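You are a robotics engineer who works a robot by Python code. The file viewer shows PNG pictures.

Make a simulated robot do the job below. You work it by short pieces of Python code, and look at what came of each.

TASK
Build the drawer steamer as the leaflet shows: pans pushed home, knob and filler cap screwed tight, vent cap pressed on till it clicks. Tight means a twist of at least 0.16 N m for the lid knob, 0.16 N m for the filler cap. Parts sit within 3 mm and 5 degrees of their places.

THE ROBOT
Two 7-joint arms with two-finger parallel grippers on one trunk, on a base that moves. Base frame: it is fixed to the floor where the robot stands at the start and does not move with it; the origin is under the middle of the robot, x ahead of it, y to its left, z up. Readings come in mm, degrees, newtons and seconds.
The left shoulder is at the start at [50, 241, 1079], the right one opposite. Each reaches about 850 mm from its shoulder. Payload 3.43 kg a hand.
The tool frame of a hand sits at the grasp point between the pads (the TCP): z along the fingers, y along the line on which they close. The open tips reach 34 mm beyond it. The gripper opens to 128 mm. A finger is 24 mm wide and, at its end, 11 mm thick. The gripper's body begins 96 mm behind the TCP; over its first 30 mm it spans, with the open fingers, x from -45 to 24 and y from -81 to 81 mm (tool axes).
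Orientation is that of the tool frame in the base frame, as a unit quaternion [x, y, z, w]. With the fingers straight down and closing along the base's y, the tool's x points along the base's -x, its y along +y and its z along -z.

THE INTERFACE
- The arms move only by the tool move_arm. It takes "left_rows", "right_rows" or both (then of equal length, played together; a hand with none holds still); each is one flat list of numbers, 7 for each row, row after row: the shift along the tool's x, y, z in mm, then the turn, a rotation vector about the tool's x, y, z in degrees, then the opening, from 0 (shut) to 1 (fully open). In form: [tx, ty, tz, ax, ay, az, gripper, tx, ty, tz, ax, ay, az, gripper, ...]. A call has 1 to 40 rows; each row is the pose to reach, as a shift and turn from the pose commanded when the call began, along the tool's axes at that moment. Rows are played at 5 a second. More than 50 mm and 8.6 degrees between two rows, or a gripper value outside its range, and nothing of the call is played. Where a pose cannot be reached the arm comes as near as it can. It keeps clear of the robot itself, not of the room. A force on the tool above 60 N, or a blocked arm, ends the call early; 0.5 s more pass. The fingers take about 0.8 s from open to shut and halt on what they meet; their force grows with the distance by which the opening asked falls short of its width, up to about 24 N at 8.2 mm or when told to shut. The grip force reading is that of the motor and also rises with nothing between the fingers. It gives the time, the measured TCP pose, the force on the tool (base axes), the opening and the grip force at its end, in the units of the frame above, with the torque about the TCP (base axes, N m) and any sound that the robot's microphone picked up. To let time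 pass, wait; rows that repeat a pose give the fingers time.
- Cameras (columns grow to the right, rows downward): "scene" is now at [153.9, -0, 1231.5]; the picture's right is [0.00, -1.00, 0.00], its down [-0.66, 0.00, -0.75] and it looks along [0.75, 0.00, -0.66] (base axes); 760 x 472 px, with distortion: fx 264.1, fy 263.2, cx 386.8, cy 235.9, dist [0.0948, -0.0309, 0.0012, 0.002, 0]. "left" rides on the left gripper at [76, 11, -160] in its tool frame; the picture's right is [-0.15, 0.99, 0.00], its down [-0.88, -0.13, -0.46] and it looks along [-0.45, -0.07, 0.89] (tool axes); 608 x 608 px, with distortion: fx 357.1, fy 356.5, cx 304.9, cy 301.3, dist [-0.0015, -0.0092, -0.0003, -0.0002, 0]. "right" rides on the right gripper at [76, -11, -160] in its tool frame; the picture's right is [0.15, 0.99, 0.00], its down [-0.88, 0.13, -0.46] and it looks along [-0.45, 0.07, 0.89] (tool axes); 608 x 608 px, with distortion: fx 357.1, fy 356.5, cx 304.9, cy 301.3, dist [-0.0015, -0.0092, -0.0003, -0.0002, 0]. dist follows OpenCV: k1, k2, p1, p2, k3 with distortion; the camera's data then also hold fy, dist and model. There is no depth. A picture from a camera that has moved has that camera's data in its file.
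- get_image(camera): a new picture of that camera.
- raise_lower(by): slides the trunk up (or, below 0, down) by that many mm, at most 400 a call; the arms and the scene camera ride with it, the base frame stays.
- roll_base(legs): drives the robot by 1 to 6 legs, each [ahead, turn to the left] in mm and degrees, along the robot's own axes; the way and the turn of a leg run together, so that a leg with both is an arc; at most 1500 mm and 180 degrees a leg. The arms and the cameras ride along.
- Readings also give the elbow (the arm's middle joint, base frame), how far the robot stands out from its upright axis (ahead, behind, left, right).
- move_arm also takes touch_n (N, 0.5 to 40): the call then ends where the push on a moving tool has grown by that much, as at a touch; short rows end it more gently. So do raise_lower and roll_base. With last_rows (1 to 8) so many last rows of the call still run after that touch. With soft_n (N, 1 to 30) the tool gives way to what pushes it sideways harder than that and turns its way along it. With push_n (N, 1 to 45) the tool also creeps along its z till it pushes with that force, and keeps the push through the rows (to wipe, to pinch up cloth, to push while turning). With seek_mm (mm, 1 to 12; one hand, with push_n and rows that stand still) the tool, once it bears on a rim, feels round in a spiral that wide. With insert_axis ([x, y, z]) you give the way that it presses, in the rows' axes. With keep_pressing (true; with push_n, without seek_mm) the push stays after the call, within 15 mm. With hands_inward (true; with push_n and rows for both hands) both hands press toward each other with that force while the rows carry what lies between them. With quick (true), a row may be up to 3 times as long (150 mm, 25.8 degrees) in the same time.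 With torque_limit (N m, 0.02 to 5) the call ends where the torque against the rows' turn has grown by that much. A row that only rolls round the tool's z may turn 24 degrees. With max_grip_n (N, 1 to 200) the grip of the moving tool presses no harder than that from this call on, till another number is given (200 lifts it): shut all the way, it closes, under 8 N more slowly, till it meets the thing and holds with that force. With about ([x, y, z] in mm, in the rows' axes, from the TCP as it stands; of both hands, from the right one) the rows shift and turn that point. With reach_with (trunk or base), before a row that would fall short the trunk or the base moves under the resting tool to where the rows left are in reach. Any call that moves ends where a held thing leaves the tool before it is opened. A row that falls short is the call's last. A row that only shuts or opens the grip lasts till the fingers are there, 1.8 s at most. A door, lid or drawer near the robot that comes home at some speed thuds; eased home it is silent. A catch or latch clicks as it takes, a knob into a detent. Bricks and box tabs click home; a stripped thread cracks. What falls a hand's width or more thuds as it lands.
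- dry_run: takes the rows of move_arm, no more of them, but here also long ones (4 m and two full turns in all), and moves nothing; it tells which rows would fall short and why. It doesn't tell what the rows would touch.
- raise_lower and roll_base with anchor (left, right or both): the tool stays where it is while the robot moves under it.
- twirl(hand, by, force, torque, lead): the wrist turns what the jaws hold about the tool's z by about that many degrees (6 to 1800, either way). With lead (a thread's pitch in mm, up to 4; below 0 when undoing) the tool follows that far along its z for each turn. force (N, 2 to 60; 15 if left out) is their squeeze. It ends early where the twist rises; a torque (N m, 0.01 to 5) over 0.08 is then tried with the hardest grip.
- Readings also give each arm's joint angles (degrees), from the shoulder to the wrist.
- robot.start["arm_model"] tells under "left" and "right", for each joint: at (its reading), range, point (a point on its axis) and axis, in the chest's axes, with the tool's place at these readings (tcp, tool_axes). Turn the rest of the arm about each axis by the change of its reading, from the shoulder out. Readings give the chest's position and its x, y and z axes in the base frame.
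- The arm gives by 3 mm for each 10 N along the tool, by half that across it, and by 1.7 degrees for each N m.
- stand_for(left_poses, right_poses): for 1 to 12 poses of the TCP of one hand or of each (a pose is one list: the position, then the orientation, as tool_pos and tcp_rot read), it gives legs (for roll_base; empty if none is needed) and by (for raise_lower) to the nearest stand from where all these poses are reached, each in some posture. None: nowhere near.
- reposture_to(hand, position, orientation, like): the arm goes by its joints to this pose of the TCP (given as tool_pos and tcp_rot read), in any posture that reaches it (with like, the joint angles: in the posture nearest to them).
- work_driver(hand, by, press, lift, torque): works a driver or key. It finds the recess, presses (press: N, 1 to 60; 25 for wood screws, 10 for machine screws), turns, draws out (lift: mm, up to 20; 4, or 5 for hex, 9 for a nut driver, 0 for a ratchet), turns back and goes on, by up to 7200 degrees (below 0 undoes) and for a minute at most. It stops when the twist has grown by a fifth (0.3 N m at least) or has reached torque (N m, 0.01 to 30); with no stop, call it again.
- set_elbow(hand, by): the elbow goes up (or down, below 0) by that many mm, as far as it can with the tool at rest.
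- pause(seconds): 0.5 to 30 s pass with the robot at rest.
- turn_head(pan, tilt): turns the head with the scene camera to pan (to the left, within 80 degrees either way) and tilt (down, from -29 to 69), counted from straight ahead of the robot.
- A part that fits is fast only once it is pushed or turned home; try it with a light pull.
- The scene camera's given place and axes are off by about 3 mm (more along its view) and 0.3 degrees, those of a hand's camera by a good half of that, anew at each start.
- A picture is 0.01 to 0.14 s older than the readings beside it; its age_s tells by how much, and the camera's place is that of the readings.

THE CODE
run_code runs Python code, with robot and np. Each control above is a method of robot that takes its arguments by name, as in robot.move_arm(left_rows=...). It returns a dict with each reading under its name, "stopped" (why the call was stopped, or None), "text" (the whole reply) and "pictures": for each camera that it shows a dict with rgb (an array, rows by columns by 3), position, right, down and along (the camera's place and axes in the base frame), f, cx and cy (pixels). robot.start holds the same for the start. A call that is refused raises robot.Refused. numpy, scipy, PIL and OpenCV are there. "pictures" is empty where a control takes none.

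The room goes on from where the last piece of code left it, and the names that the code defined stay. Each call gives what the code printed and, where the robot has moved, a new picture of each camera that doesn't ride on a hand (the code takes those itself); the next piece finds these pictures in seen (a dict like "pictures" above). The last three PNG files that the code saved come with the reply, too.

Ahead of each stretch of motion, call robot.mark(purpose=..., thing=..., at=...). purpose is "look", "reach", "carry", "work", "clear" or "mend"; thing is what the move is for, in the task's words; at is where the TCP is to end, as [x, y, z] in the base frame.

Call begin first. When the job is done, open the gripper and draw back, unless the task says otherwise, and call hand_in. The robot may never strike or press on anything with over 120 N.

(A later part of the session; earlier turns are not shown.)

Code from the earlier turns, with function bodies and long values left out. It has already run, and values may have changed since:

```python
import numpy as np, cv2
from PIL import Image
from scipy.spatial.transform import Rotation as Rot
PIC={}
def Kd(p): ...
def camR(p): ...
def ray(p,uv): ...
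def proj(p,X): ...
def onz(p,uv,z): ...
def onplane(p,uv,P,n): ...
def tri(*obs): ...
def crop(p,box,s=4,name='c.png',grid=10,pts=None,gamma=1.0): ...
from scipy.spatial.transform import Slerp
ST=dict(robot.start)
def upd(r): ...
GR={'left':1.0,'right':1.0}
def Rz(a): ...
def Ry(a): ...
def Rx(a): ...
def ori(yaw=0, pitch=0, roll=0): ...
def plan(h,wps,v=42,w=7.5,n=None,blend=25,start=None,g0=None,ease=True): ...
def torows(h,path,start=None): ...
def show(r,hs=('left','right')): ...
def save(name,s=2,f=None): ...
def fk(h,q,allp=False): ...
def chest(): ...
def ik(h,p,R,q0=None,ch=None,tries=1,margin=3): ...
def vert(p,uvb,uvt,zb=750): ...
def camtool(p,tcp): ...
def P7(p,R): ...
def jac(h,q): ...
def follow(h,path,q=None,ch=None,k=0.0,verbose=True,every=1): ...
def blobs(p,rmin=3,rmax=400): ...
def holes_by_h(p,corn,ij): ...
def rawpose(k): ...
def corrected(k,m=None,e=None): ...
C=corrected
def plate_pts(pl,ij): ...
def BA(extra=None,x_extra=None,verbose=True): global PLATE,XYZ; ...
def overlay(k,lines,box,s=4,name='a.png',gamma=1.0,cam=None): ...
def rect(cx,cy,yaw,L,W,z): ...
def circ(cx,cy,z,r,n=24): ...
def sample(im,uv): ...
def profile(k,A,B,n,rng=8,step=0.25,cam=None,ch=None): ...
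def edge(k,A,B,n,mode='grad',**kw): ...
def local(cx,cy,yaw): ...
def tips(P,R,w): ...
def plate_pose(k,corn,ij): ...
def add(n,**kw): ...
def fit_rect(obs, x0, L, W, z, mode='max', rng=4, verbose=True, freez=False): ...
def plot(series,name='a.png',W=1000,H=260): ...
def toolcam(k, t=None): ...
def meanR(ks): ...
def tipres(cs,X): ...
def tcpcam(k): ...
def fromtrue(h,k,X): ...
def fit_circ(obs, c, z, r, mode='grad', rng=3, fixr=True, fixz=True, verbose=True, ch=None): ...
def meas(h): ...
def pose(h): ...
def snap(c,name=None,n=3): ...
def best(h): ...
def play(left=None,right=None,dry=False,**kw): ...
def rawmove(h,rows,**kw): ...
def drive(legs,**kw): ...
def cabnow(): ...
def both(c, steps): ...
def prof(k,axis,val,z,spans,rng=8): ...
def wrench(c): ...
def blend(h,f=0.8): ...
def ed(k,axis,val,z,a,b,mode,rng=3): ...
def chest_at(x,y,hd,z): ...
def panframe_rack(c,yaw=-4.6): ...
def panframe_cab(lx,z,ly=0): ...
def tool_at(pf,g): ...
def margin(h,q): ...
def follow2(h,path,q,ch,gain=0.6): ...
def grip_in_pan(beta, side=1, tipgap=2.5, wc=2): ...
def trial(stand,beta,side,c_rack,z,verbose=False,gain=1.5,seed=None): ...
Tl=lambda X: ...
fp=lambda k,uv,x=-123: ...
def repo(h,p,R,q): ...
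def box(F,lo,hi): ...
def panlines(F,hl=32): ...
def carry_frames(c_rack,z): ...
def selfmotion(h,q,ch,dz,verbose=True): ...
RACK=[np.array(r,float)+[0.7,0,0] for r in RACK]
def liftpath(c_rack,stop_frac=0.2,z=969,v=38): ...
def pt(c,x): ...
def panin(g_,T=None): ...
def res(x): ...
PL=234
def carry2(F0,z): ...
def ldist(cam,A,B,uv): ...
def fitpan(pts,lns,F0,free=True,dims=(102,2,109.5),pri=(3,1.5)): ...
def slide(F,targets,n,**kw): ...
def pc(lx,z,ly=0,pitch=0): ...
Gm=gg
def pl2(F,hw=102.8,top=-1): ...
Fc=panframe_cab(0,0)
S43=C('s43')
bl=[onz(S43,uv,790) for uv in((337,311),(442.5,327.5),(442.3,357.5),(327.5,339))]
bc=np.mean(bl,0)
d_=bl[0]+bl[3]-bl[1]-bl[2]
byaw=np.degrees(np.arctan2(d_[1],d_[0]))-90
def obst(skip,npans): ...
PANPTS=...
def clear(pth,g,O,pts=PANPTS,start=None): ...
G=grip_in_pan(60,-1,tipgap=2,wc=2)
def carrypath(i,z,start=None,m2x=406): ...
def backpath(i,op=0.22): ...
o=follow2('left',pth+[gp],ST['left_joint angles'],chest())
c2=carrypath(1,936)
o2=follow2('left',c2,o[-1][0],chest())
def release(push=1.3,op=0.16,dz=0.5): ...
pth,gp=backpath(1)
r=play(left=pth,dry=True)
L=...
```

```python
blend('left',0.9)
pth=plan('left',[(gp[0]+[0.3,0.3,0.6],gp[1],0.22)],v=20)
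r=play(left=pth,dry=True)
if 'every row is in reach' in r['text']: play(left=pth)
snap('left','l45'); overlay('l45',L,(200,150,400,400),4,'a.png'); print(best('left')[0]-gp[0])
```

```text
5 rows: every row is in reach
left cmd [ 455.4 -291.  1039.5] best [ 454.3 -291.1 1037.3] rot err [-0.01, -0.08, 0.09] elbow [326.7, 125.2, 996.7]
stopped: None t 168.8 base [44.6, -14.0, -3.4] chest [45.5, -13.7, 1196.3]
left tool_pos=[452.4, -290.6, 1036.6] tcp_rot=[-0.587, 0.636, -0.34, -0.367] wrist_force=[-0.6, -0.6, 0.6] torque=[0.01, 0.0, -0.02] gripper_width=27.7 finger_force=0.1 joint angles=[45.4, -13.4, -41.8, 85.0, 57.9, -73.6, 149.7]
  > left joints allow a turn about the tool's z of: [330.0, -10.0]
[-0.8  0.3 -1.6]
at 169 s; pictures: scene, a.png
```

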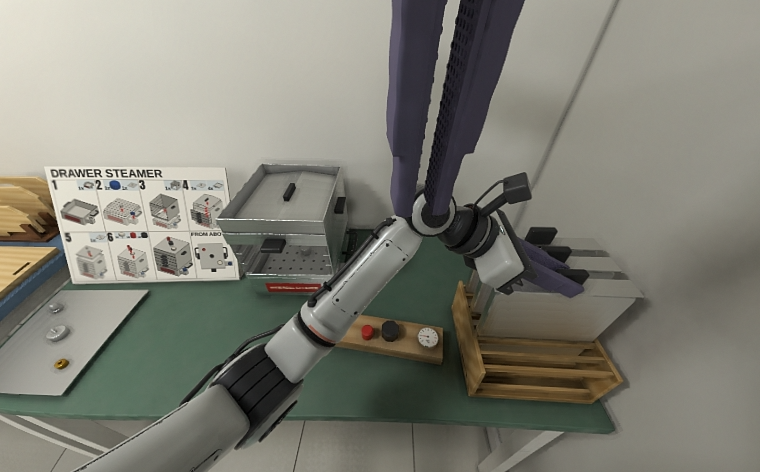

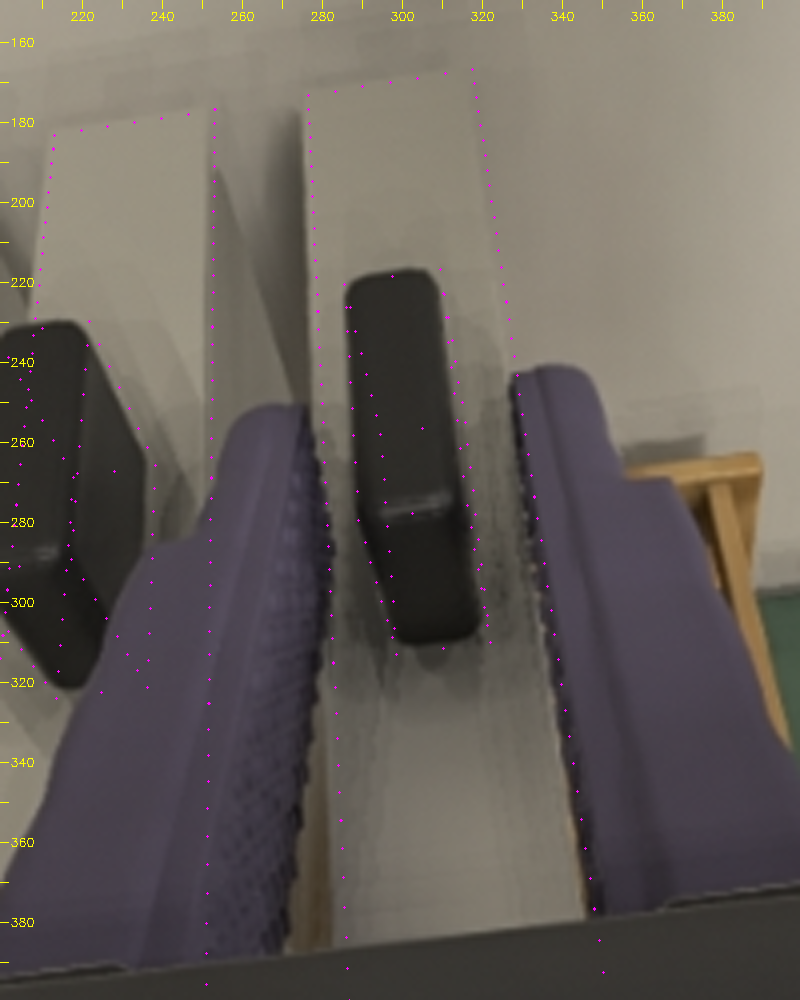

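```python
blend('left',0.6); p0,R0=pose('left'); play(left=[(p0,R0,0)])
n_=Rz(-4.7).apply([0,1,0]); 
for off in(110,116,120):
    P0=RACK[0]+n_*off
    print(off,[np.round(Rz(4.7).apply(onplane(C('l39'),uv,P0,n_)-RACK[0]*[1,1,0]),1).tolist() for uv in((362.5,24.5),(363.2,159))])
pth=carrypath(1,970-34,start=pose('left')); r=play(left=pth,dry=True); print(clear(pth[3:],G,obst(1,1)))
```

```text
left cmd [ 454.7 -291.1 1038.2] best [ 454.  -291.1 1037.3] rot err [-0.02, -0.06, -0.01] elbow [324.9, 122.9, 994.2]
stopped: None t 169.9 base [44.6, -14.0, -3.4] chest [45.5, -13.6, 1196.3]
left tool_pos=[452.1, -290.6, 1036.6] tcp_rot=[-0.587, 0.636, -0.34, -0.367] wrist_force=[0.1, 0.0, 0.3] torque=[-0.04, -0.05, -0.03] gripper_width=13.7 finger_force=23.7 joint angles=[45.4, -13.4, -41.8, 85.1, 57.9, -73.6, 149.6]
  > left joints allow a turn about the tool's z of: [330.0, -10.0]
110 [[-31.6, 110.0, 871.0], [166.8, 110.0, 869.7]]
116 [[-33.8, 116.0, 871.9], [162.4, 116.0, 870.7]]
120 [[-35.3, 120.0, 872.6], [159.4, 120.0, 871.4]]
27 rows: every row is in reach
{'bench': (79.6, 14), 'block': (26.6, 14), 'cab': (8.3, 20.25), 'filler': (49.5, 18), 'h0': (17.9, 23), 'boardL': (12.3, 0.25), 'boardR': (13.8, 0.25), 'pan2': (28.4, 7.75), 'ph2': (43.1, 5), 'pan3': (77.8, 8.25), 'ph3': (93.1, 4.5), 'wall': (31.2, 0.25)}
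at 170 s; pictures: scene
```

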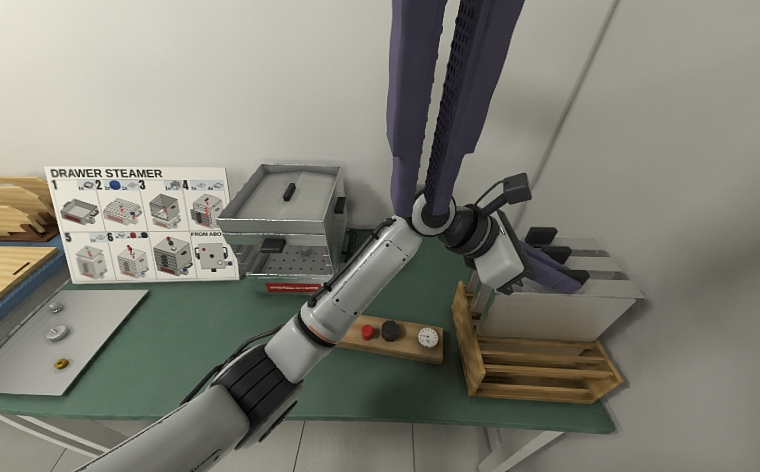

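```python
robot.mark(purpose='carry',thing='pan',at=pth[-1][0].tolist()); play(left=pth)
snap('left','l46'); snap('scene','s46'); snap('right','r46')
PF=panin(Gm); print(Fc[1].inv().apply(PF[0]-Fc[0]),(Fc[1].inv()*PF[1]).as_rotvec(degrees=True)); LL=pl2(PF)
overlay('s46',LL,(110,210,350,400),5,'a.png'); overlay('r46',LL,(340,180,560,400),5,'b.png'); 
side_=np.hstack([PIC['l39']['rgb'][150:400,220:380],PIC['l46']['rgb'][150:400,220:380]]); Image.fromarray(cv2.resize(side_,None,fx=4,fy=4,interpolation=cv2.INTER_CUBIC)).save('c.png')
```

```text
left cmd [361.4 237.8 935.5] best [359.4 237.7 937.6] rot err [-0.01, 0.59, 0.03] elbow [8.1, 283.4, 908.7]
stopped: None t 176.3 base [44.6, -14.0, -3.4] chest [44.8, -14.1, 1195.5]
left tool_pos=[358.6, 236.8, 936.1] tcp_rot=[0.151, -0.689, 0.691, -0.157] wrist_force=[-0.8, 0.5, -3.7] torque=[0.12, 0.46, 0.0] gripper_width=13.7 finger_force=23.4 joint angles=[-23.1, 7.9, 42.7, 111.6, 112.6, -96.6, 8.3]
  > left joints allow a turn about the tool's z of: [150.0, -200.0]
[-377.4   -0.6  939.2] [0.1 0.4 0.4]
at 176 s; pictures: scene, a.png, b.png, c.png
```

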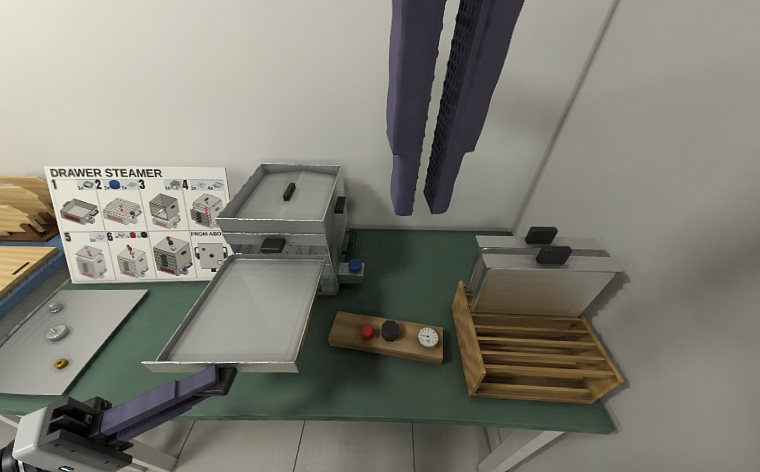

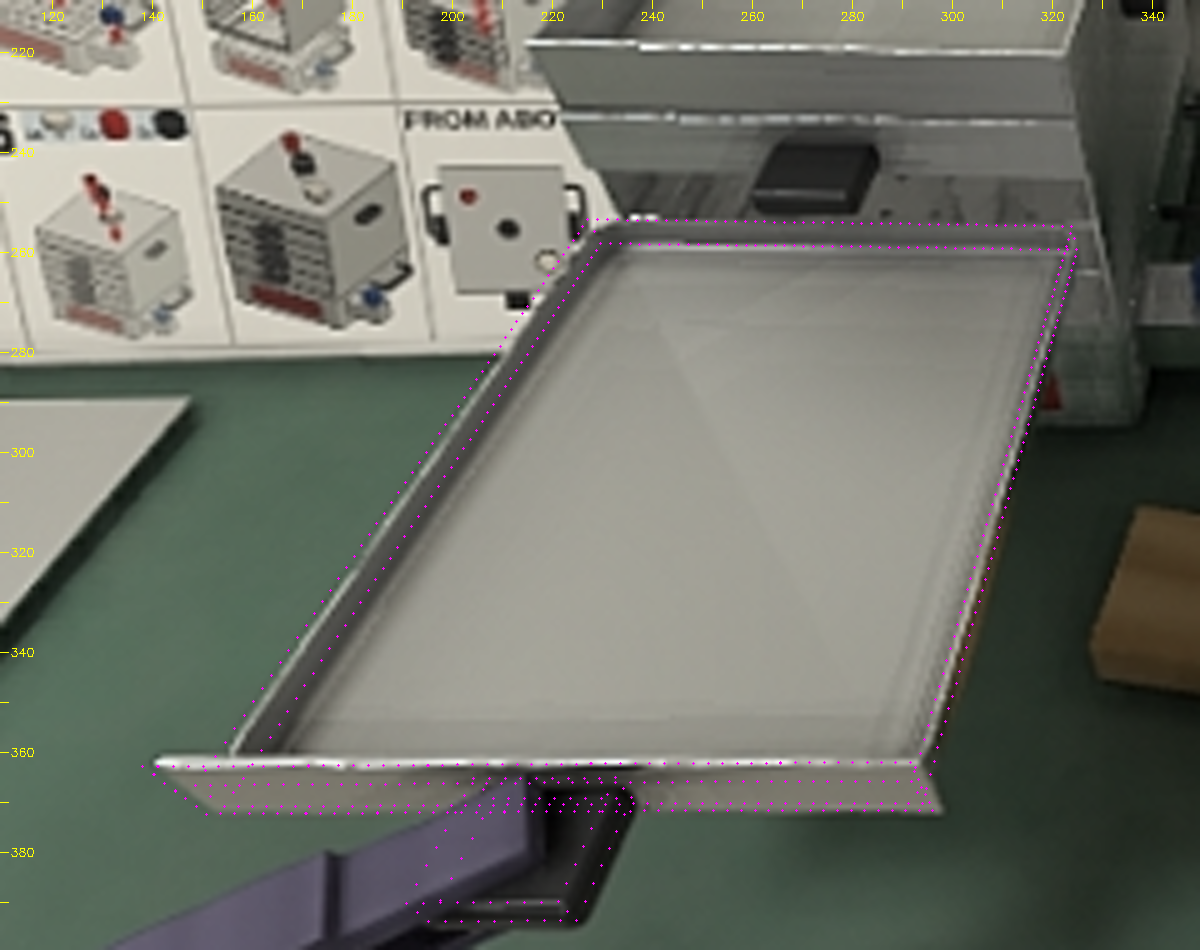

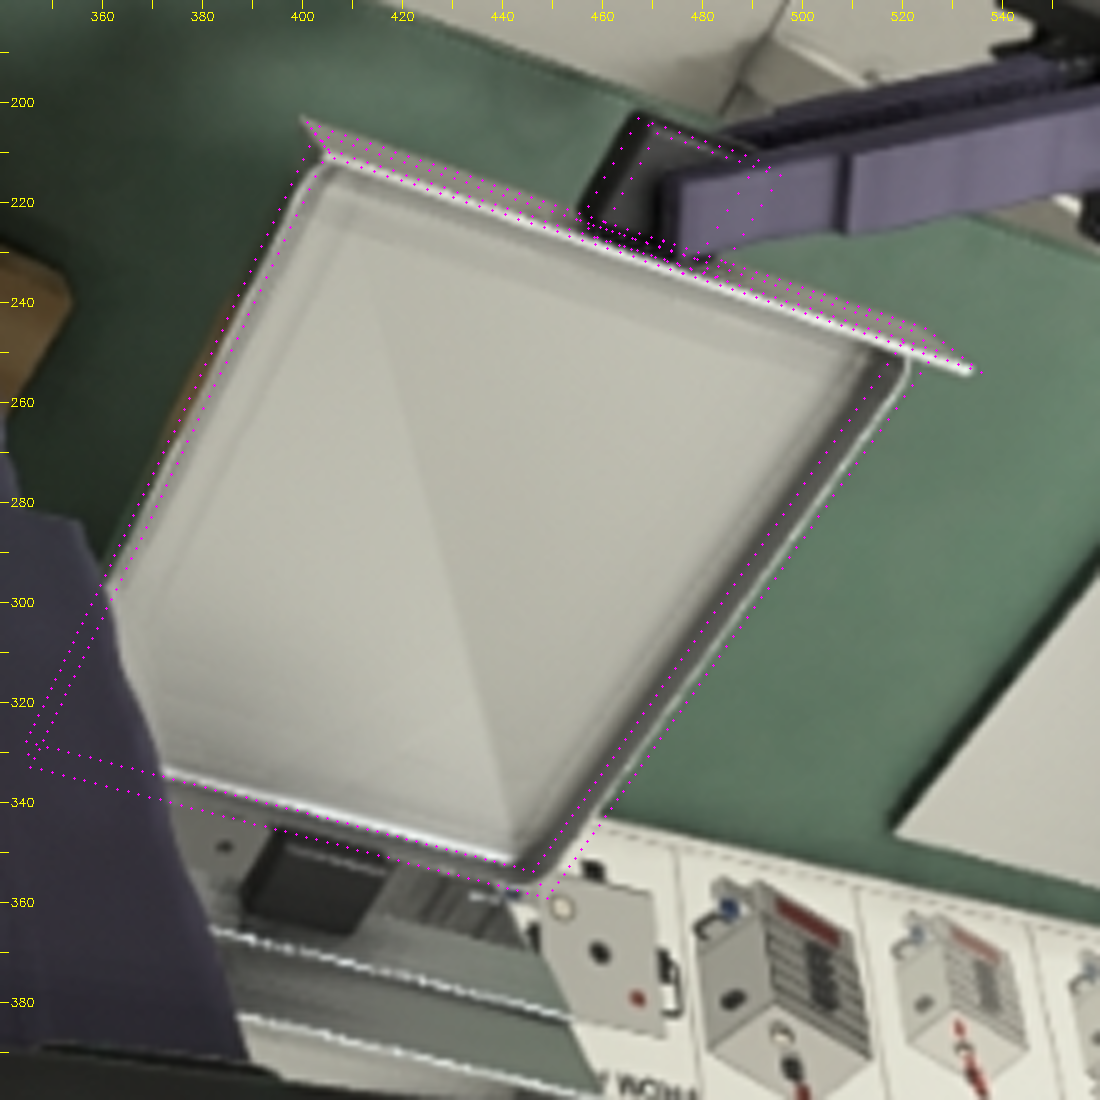

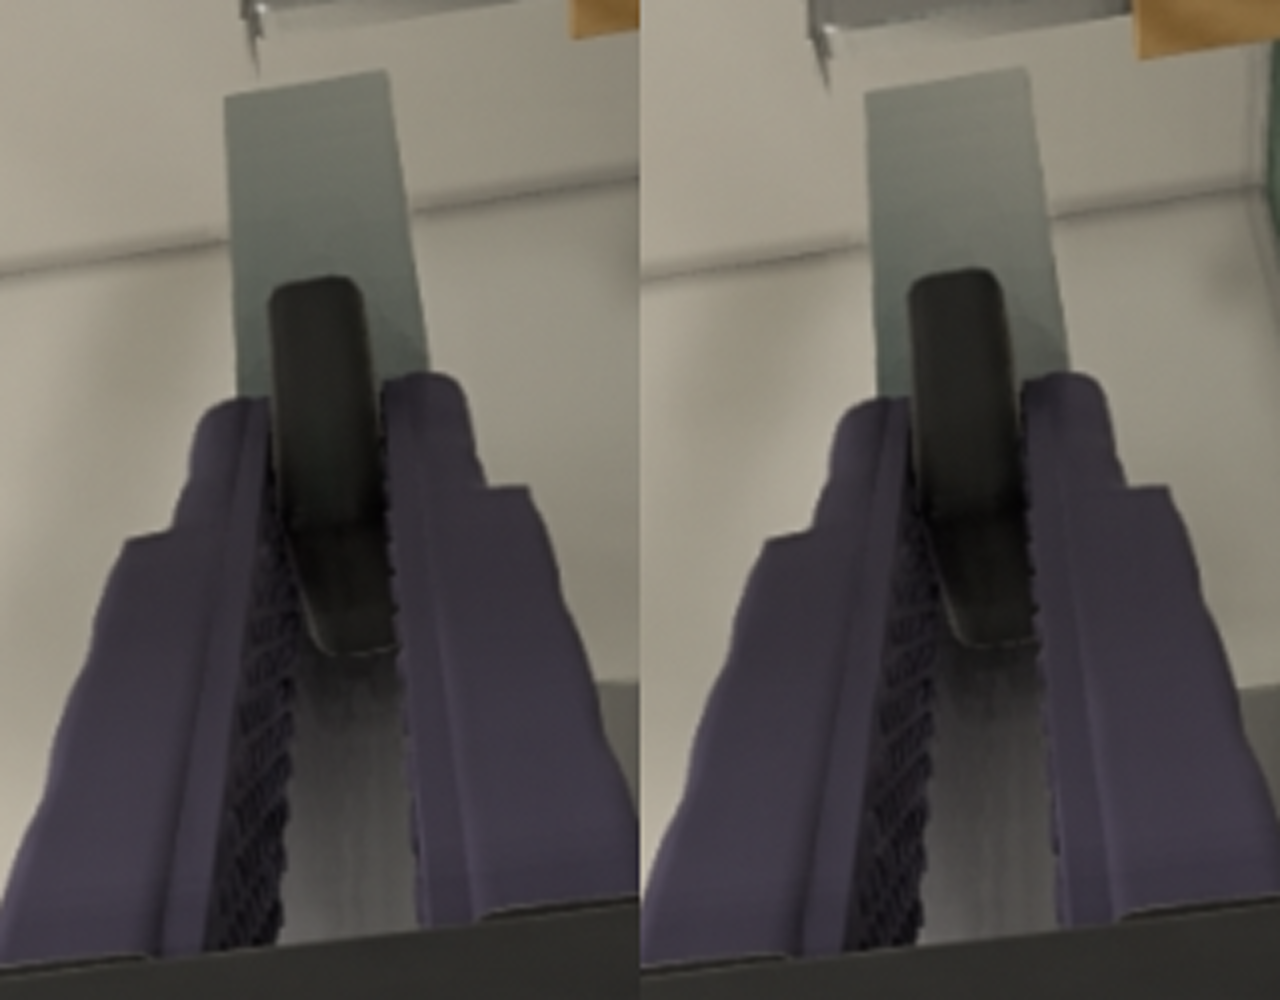

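```python
def loc_(PF): return Fc[1].inv().apply(PF[0]-Fc[0]).round(1).tolist(),(Fc[1].inv()*PF[1]).as_rotvec(degrees=True).round(2).tolist()
Gm2=(Gm[0]+[0,1.2,0],Gm[1]); PF=panin(Gm2)
robot.mark(purpose='work',thing='pan',at=tool_at(pc(-125,931.7),Gm2)[0].tolist())
r=slide(PF,[pc(-338,937,-0.4,0.2)],4,touch_n=3,ease=False)
PF=panin(Gm2); print(loc_(PF))
if not r['stopped']:
    r=slide((PF[0],PF[1]*Rz(-0.1)),[pc(-166,931.3,-1.0,0.1)],9); PF=panin(Gm2); print(loc_(PF))
snap('scene','s47'); snap('left','l47'); crop('s47',(170,200,350,300),7,'a.png'); crop('l47',(150,130,450,430),3,'b.png')
```

```text
4 rows: every row is in reach
left cmd [401.  236.  933.2] best [398.5 234.9 933.6] rot err [0.1, 0.02, 0.13] elbow [44.6, 293.6, 901.7]
stopped: None t 178.4 base [44.6, -14.0, -3.4] chest [45.4, -13.8, 1195.0]
left tool_pos=[397.5, 234.0, 931.2] tcp_rot=[0.145, -0.688, 0.693, -0.158] wrist_force=[0.1, 0.3, -3.9] torque=[0.1, 0.41, 0.3] gripper_width=13.9 finger_force=23.9 joint angles=[-16.5, 9.8, 39.2, 106.8, 109.6, -94.9, 8.5]
  > left joints allow a turn about the tool's z of: [180.0, -200.0]
([-338.4, -1.4, 935.4], [0.14, -0.37, 0.09])
9 rows: every row is in reach
left cmd [572.7 221.8 929.2] best [571.8 220.6 930.7] rot err [0.28, -0.33, -0.2] elbow [197.7, 315.1, 912.9]
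stopped: None t 180.7 base [44.5, -14.0, -3.4] chest [45.4, -13.8, 1195.0]
left tool_pos=[572.0, 220.5, 929.4] tcp_rot=[0.144, -0.689, 0.693, -0.156] wrist_force=[-1.1, -0.4, -2.8] torque=[0.2, 0.34, 0.04] gripper_width=13.8 finger_force=23.9 joint angles=[12.6, 17.0, 23.9, 77.9, 100.3, -88.2, 5.5]
  > left joints allow a turn about the tool's z of: [170.0, -170.0]
([-164.6, -1.2, 932.5], [0.22, -0.21, -0.21])
at 181 s; pictures: scene, a.png, b.png
```

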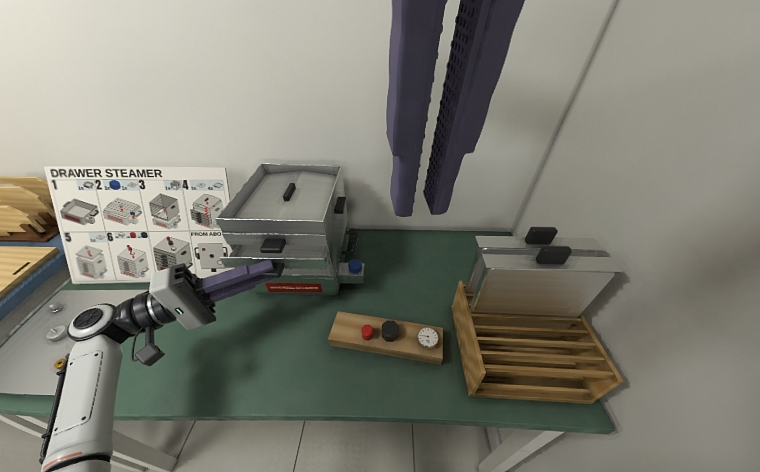

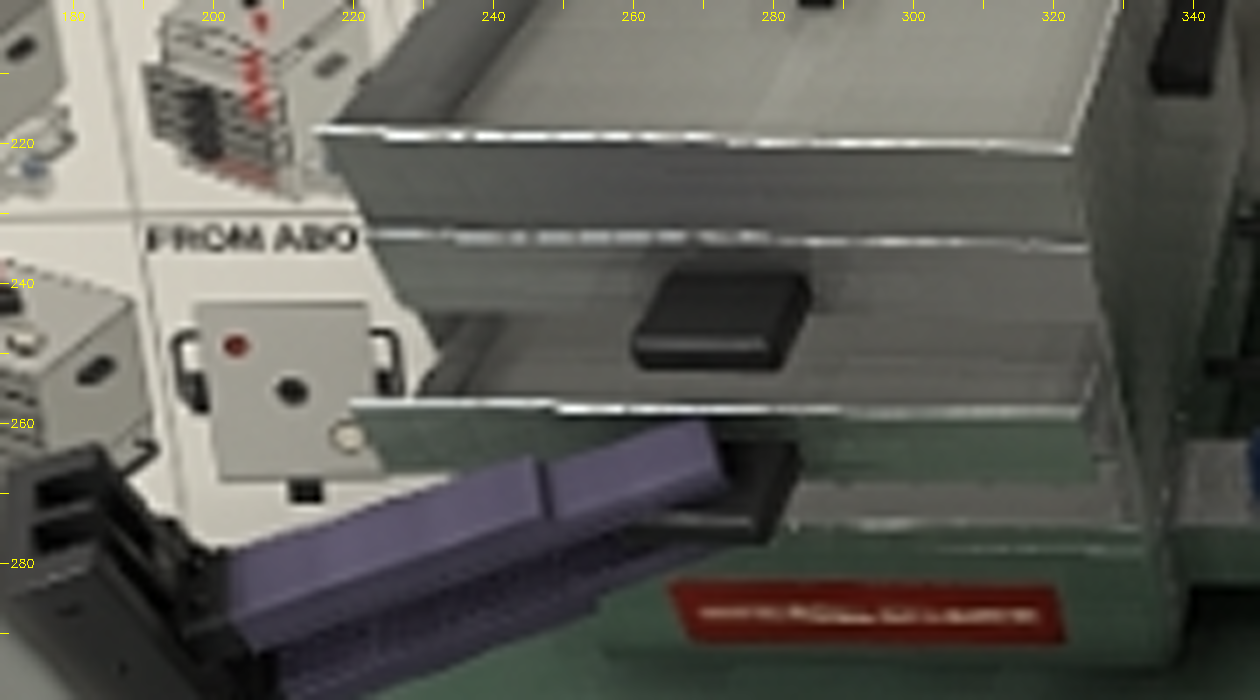

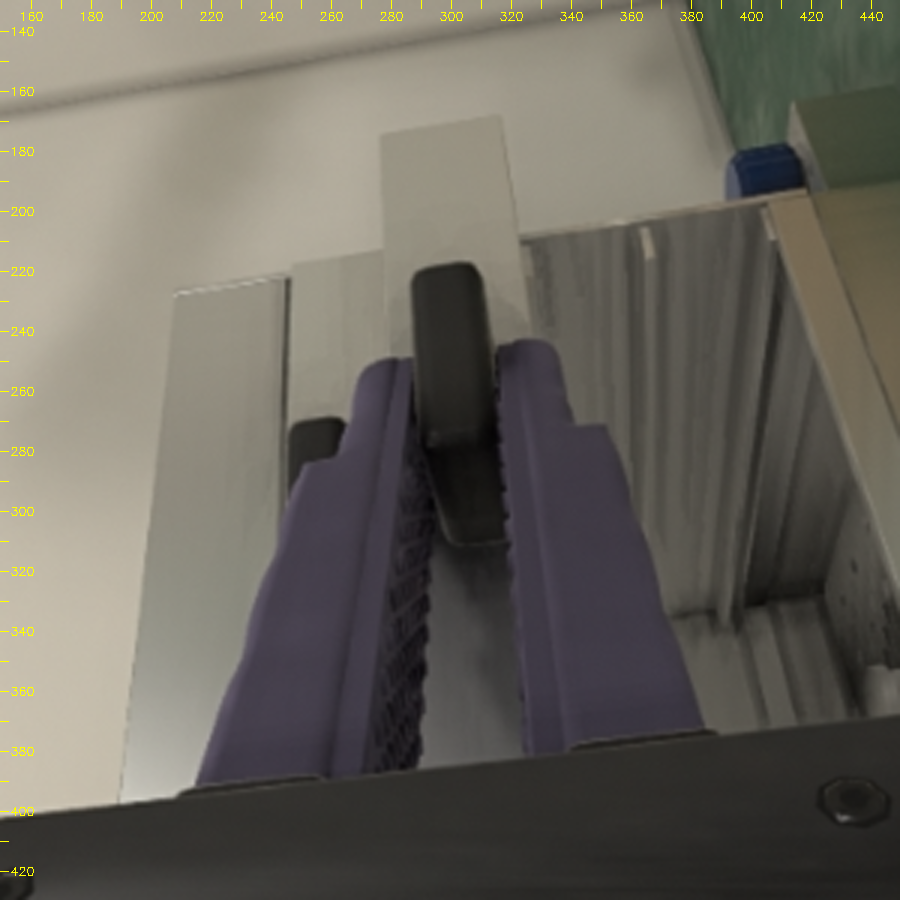

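```python
def pushhome(g,dz=-0.3,dy=0,tn=7):
    PF=panin(g); l=loc_(PF)[0]; D=-127-l[0]; p0,R0=pose('left')
    ds=[d for d in(10,20,30) if d<D-9]+[D-6,D-2,D+1,D+4,D+7]
    r=play(left=[(p0+Fc[1].apply([d,dy*min(1,d/15),dz*min(1,d/15)]),R0,0) for d in ds],touch_n=tn); print(loc_(panin(g))); return r
r=pushhome(Gm2)
snap('scene','s48'); snap('left','l48'); crop('s48',(170,200,350,300),7,'a.png'); crop('l48',(150,130,450,430),4,'b.png')
```

```text
left cmd [609.6 218.7 928.9] best [609.5 217.3 929.8] rot err [0.21, -0.07, -0.33] elbow [232.6, 316.2, 925.9]
stopped: stopped in row 7 (left hand): the force on the tool changed by as much as was asked; the commanded pose now lies on the row's line, as far along as the tool got t 186.0 base [44.6, -14.0, -3.4] chest [45.2, -13.8, 1195.0]
left tool_pos=[608.6, 217.0, 928.8] tcp_rot=[0.145, -0.689, 0.693, -0.153] wrist_force=[-3.1, 1.0, -0.9] torque=[0.27, 0.36, 0.03] gripper_width=13.8 finger_force=23.8 joint angles=[19.9, 17.6, 21.1, 68.8, 98.6, -87.4, 3.2]
  > left joints allow a turn about the tool's z of: [170.0, -170.0]
  > stopped in row 7 (left hand): the force on the tool changed by as much as was asked; the commanded pose now lies on the row's line, as far along as the tool got
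([-126.9, -1.4, 931.5], [0.13, 0.03, -0.35])
at 186 s; pictures: scene, a.png, b.png
```

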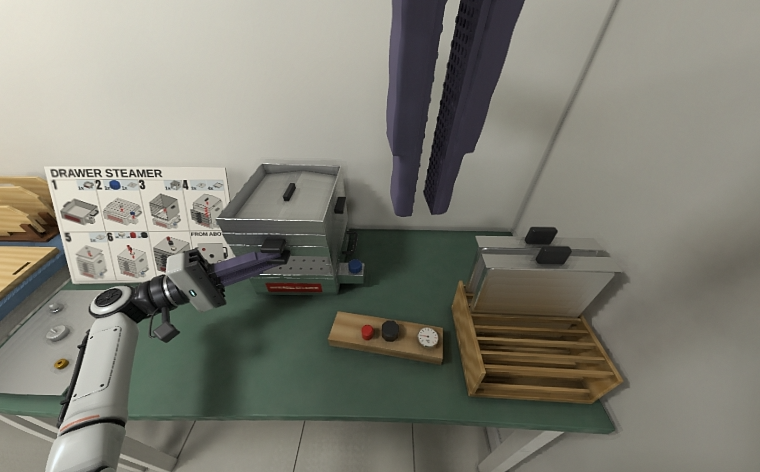

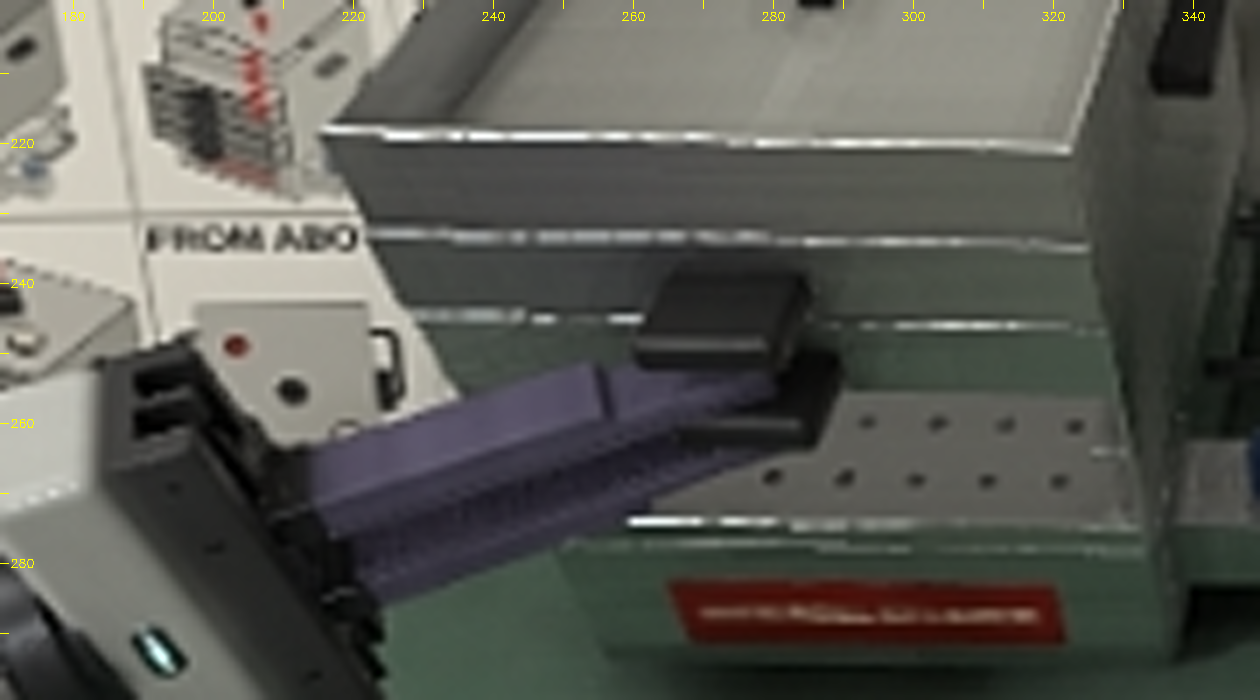

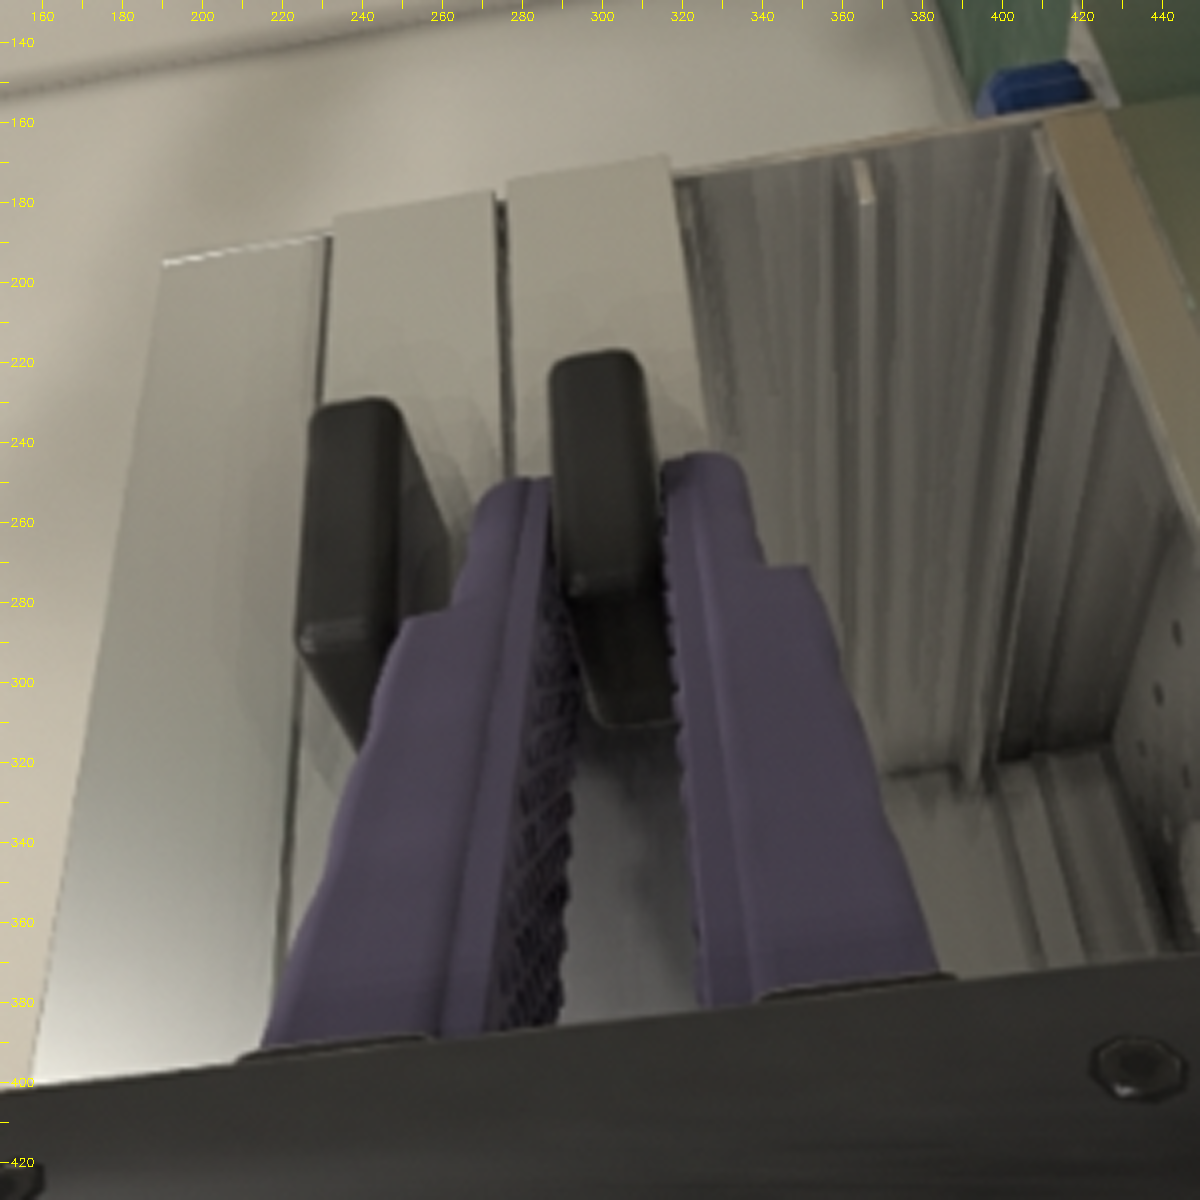

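```python
def release(push=0,op=0.15):
    p0,R0=pose('left'); robot.mark(purpose='clear',thing='pan',at=(p0-Fc[1].apply([62,-12,0])).tolist())
    p=p0+Fc[1].apply([push,0,0]); return play(left=[(p,R0,op)])
def backpath(i,op=0.22):
    p0,R0=pose('left'); dx=Fc[1].apply([1,0,0]); dy=Fc[1].apply([0,1,0]); gp=tool_at(panframe_rack(RACK[i],-4.7),G)
    a=p0-dx*62+dy*12; hov=gp[0]+Rz(-4.7).apply([-2.5,38,32]); sl=Slerp([0,1],Rot.concatenate([R0,gp[1]]))
    m=np.array([min(a[0]-30,gp[0][0]+25),-70,1085])
    return plan('left',[(a,R0,GR['left']),(m,sl(0.85),op),(hov,gp[1],op)],v=42,w=7.5,blend=15),gp
release()
pth,gp=backpath(2); r=play(left=pth+[(gp[0],gp[1],0.22)],dry=True)
o=follow2('left',pth+[gp]+carrypath(2,902),ST['left_joint angles'],chest()); print(np.min([margin('left',a[0]) for a in o],0).round(),max(a[2] for a in o))
if 'every row is in reach' in r['text']:
    robot.mark(purpose='reach',thing='pan',at=gp[0].tolist()); play(left=pth)
snap('left','l49'); snap('scene','s49')
overlay('l49',L,(150,130,450,430),4,'a.png'); crop('s49',(200,200,350,300),7,'b.png')
```

```text
left cmd [609.6 218.7 928.9] best [609.5 217.4 929.8] rot err [0.19, -0.07, -0.33] elbow [232.6, 316.2, 925.9]
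stopped: None t 187.8 base [44.6, -14.0, -3.4] chest [45.3, -13.8, 1195.0]
left tool_pos=[608.7, 217.1, 928.9] tcp_rot=[0.145, -0.689, 0.693, -0.153] wrist_force=[0.6, 0.0, -0.1] torque=[0.02, -0.03, 0.02] gripper_width=18.6 finger_force=0.0 joint angles=[19.9, 17.6, 21.1, 68.8, 98.6, -87.4, 3.2]
  > left joints allow a turn about the tool's z of: [170.0, -170.0]
19 rows: every row is in reach
[ 40.   4. 109.   4.  49.  19.  19.] 0.0446860285671681
left cmd [ 505.6 -257.4 1070.9] best [ 501.6 -261.3 1069.8] rot err [0.29, -0.17, -0.04] elbow [347.6, 123.4, 1023.4]
stopped: None t 191.9 base [44.5, -14.0, -3.4] chest [45.2, -13.8, 1194.5]
left tool_pos=[500.5, -261.2, 1070.4] tcp_rot=[-0.587, 0.638, -0.339, -0.366] wrist_force=[-0.2, -0.3, -0.6] torque=[0.02, -0.02, 0.04] gripper_width=28.1 finger_force=0.0 joint angles=[51.2, -13.7, -33.0, 79.3, 61.1, -80.2, 144.6]
  > left joints allow a turn about the tool's z of: [320.0, -10.0]
at 192 s; pictures: scene, a.png, b.png
```

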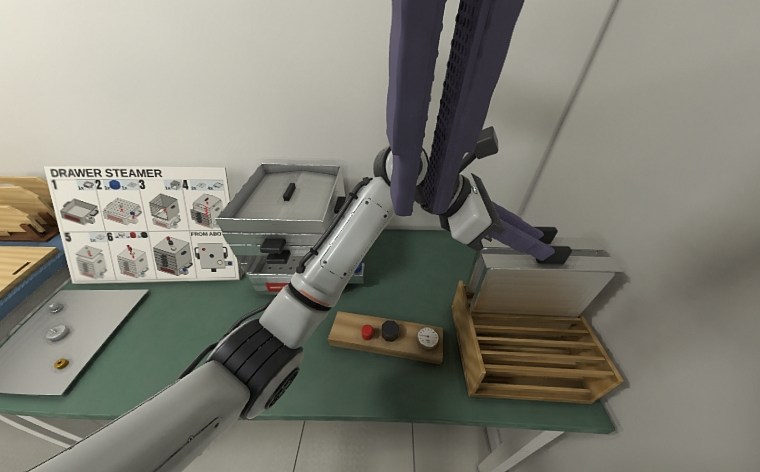

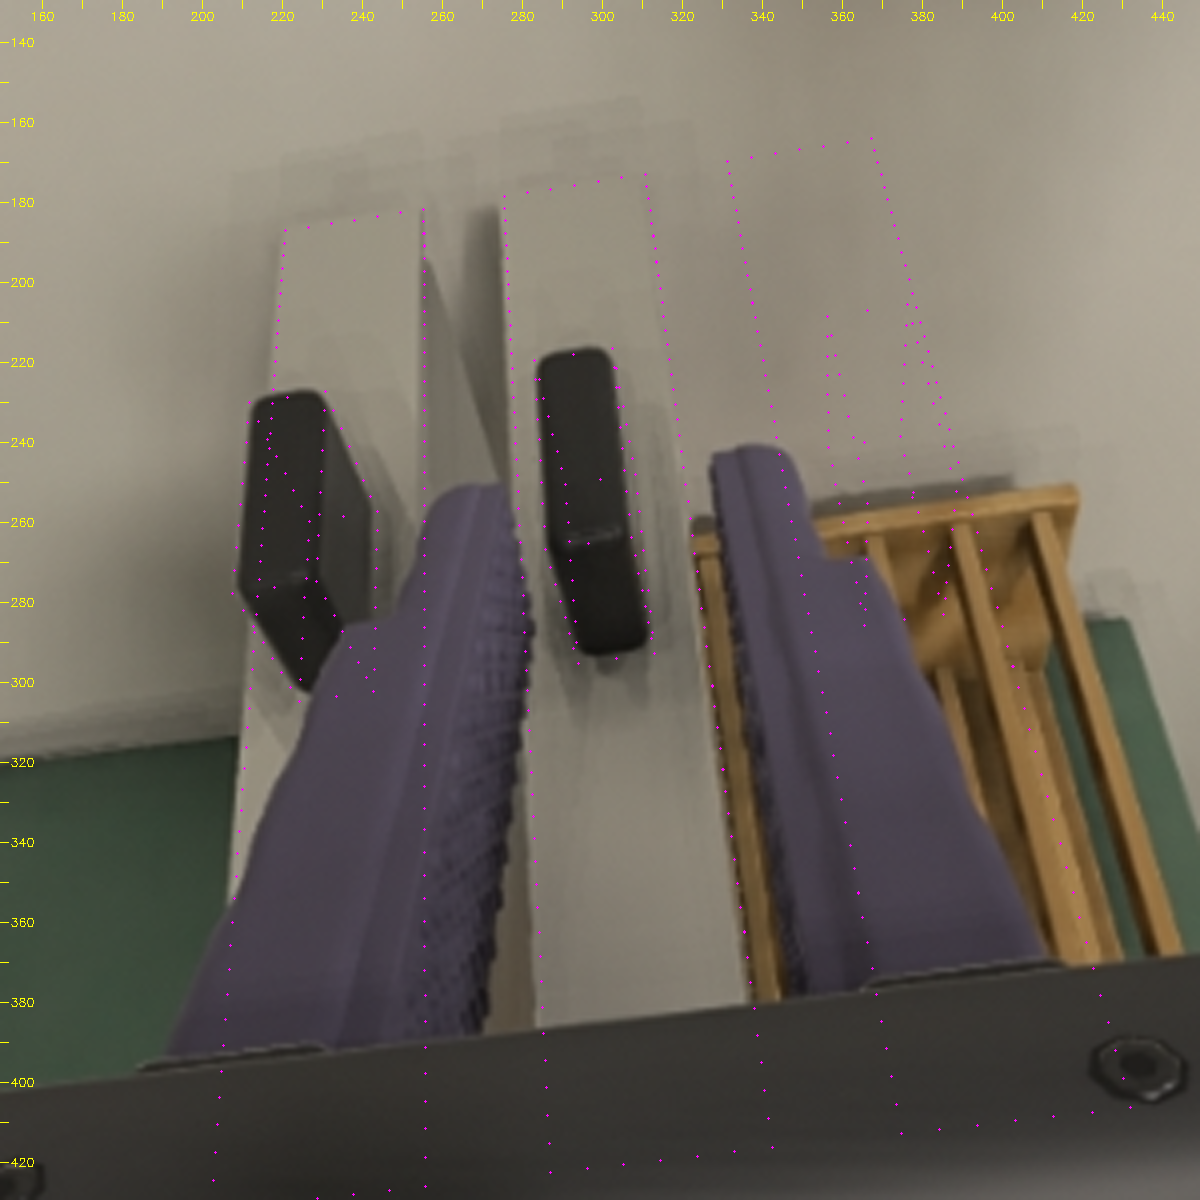

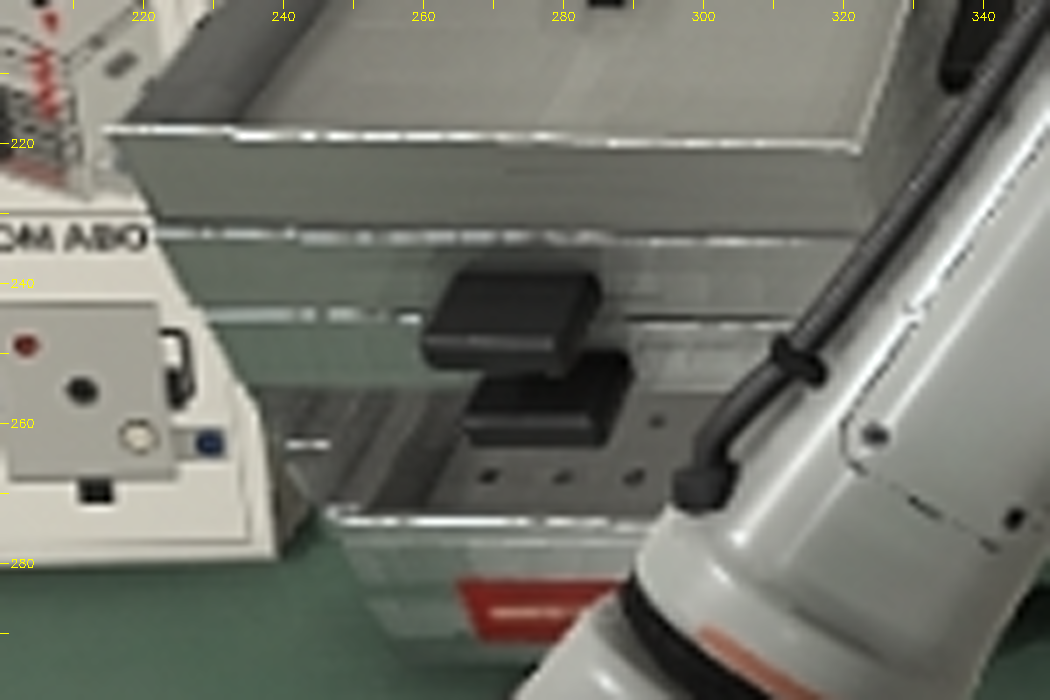

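```python
blend('left',0.85)
pth=plan('left',[(gp[0]+[0,0,1.0],gp[1],0.22)],v=20)
r=play(left=pth,dry=True)
if 'every row is in reach' in r['text']: play(left=pth)
snap('left','l50'); overlay('l50',L,(200,150,400,400),4,'a.png'); print(best('left')[0]-gp[0])
```

```text
4 rows: every row is in reach
left cmd [ 504.9 -295.4 1039.9] best [ 507.5 -294.4 1040.5] rot err [-0.0, -0.04, -0.14] elbow [350.6, 120.3, 1029.5]
stopped: None t 193.1 base [44.6, -13.9, -3.4] chest [45.3, -13.9, 1194.5]
left tool_pos=[506.6, -294.5, 1040.0] tcp_rot=[-0.586, 0.637, -0.339, -0.368] wrist_force=[0.2, 0.0, 0.2] torque=[0.0, -0.02, -0.05] gripper_width=28.1 finger_force=0.0 joint angles=[53.2, -14.3, -39.3, 70.6, 64.6, -71.2, 141.4]
  > left joints allow a turn about the tool's z of: [310.0, -10.0]
[2.5 1.  1.6]
at 193 s; pictures: scene, a.png
```

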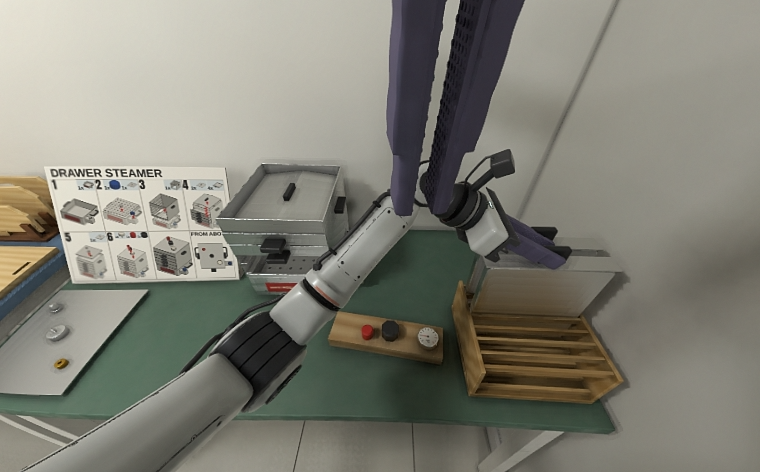

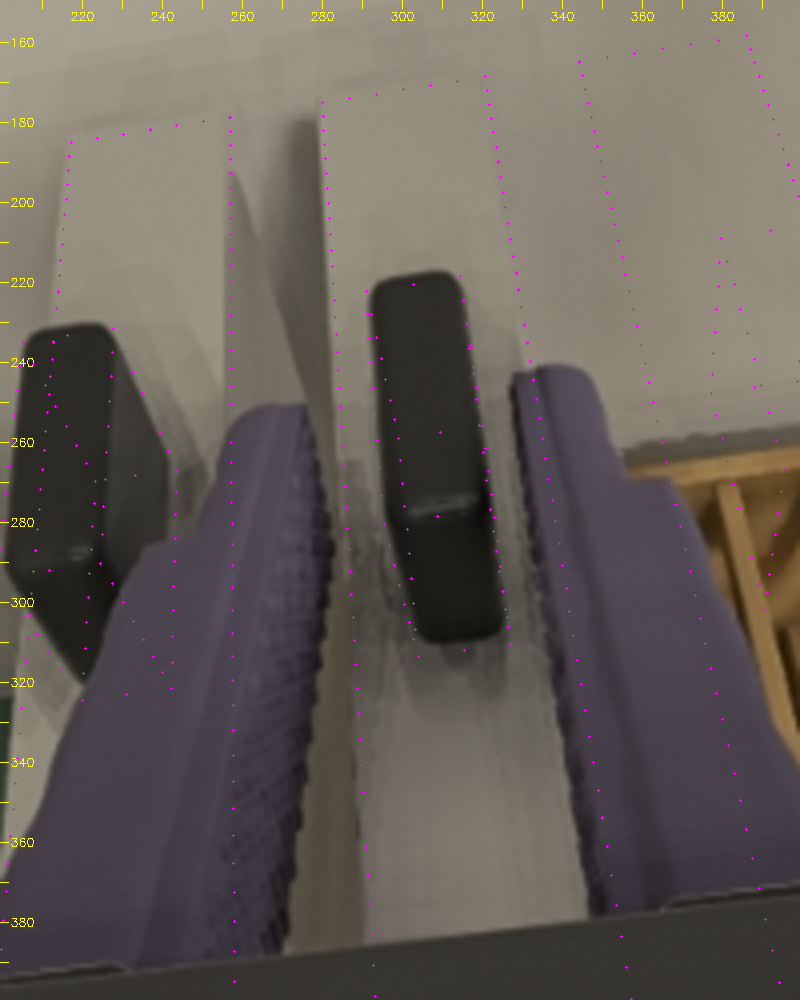

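```python
blend('left',0.9); p0,R0=pose('left'); play(left=[(p0+[-1.4,-0.3,-1.2],R0,0.1),(p0+[-1.4,-0.3,-1.2],R0,0)])
print(best('left')[0]-gp[0]); blend('left',0.5)
pth=carrypath(2,970-68,start=pose('left')); r=play(left=pth,dry=True); print(clear(pth[3:],G,obst(2,2)))
if 'every row is in reach' in r['text'] and 13<ST['left_gripper_width']<14.5:
    robot.mark(purpose='carry',thing='pan',at=pth[-1][0].tolist()); play(left=pth)
    snap('left','l51'); snap('scene','s51'); snap('right','r51')
    PF=panin(Gm2); print(loc_(PF)); LL=pl2(PF)
    overlay('s51',LL,(120,220,360,410),5,'a.png'); overlay('r51',LL,(340,170,560,390),5,'b.png'); 
    side_=np.hstack([PIC['l46']['rgb'][150:400,220:380],PIC['l51']['rgb'][150:400,220:380]]); Image.fromarray(cv2.resize(side_,None,fx=4,fy=4,interpolation=cv2.INTER_CUBIC)).save('c.png')
```

```text
left cmd [ 505.8 -294.8 1039.2] best [ 507.2 -294.1 1039.5] rot err [-0.04, 0.01, -0.08] elbow [352.5, 115.7, 1027.4]
stopped: None t 193.8 base [44.6, -14.0, -3.4] chest [45.2, -13.9, 1194.5]
left tool_pos=[505.6, -294.3, 1039.9] tcp_rot=[-0.585, 0.638, -0.339, -0.369] wrist_force=[1.0, 0.1, 0.4] torque=[-0.02, 0.01, 0.01] gripper_width=13.6 finger_force=24.1 joint angles=[52.9, -14.3, -39.4, 71.0, 64.4, -71.1, 141.6]
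  > left joints allow a turn about the tool's z of: [310.0, -10.0]
[2.2 1.4 0.6]
27 rows: every row is in reach
{'bench': (79.6, 14), 'block': (26.6, 14), 'cab': (8.3, 20.25), 'filler': (39.5, 19), 'h0': (51.9, 23), 'h1': (17.9, 23), 'boardL': (12.8, 8), 'boardR': (15.2, 0.25), 'pan3': (32.2, 0.25), 'ph3': (42.5, 4), 'wall': (32.1, 0.25)}
left cmd [361.4 237.8 901.5] best [358.2 237.5 899.7] rot err [-0.09, 0.85, 0.21] elbow [0.8, 299.1, 912.0]
stopped: None t 199.7 base [44.6, -14.0, -3.4] chest [45.0, -13.8, 1195.9]
left tool_pos=[358.0, 236.5, 898.2] tcp_rot=[0.154, -0.688, 0.692, -0.156] wrist_force=[0.7, 0.7, -3.0] torque=[0.16, 0.43, 0.03] gripper_width=13.6 finger_force=23.8 joint angles=[-25.4, 10.0, 38.2, 105.1, 113.1, -93.9, 0.0]
  > left joints allow a turn about the tool's z of: [170.0, -210.0]
([-378.5, -2.0, 901.3], [0.01, 0.61, 0.61])
at 200 s; pictures: scene, a.png, b.png, c.png
```

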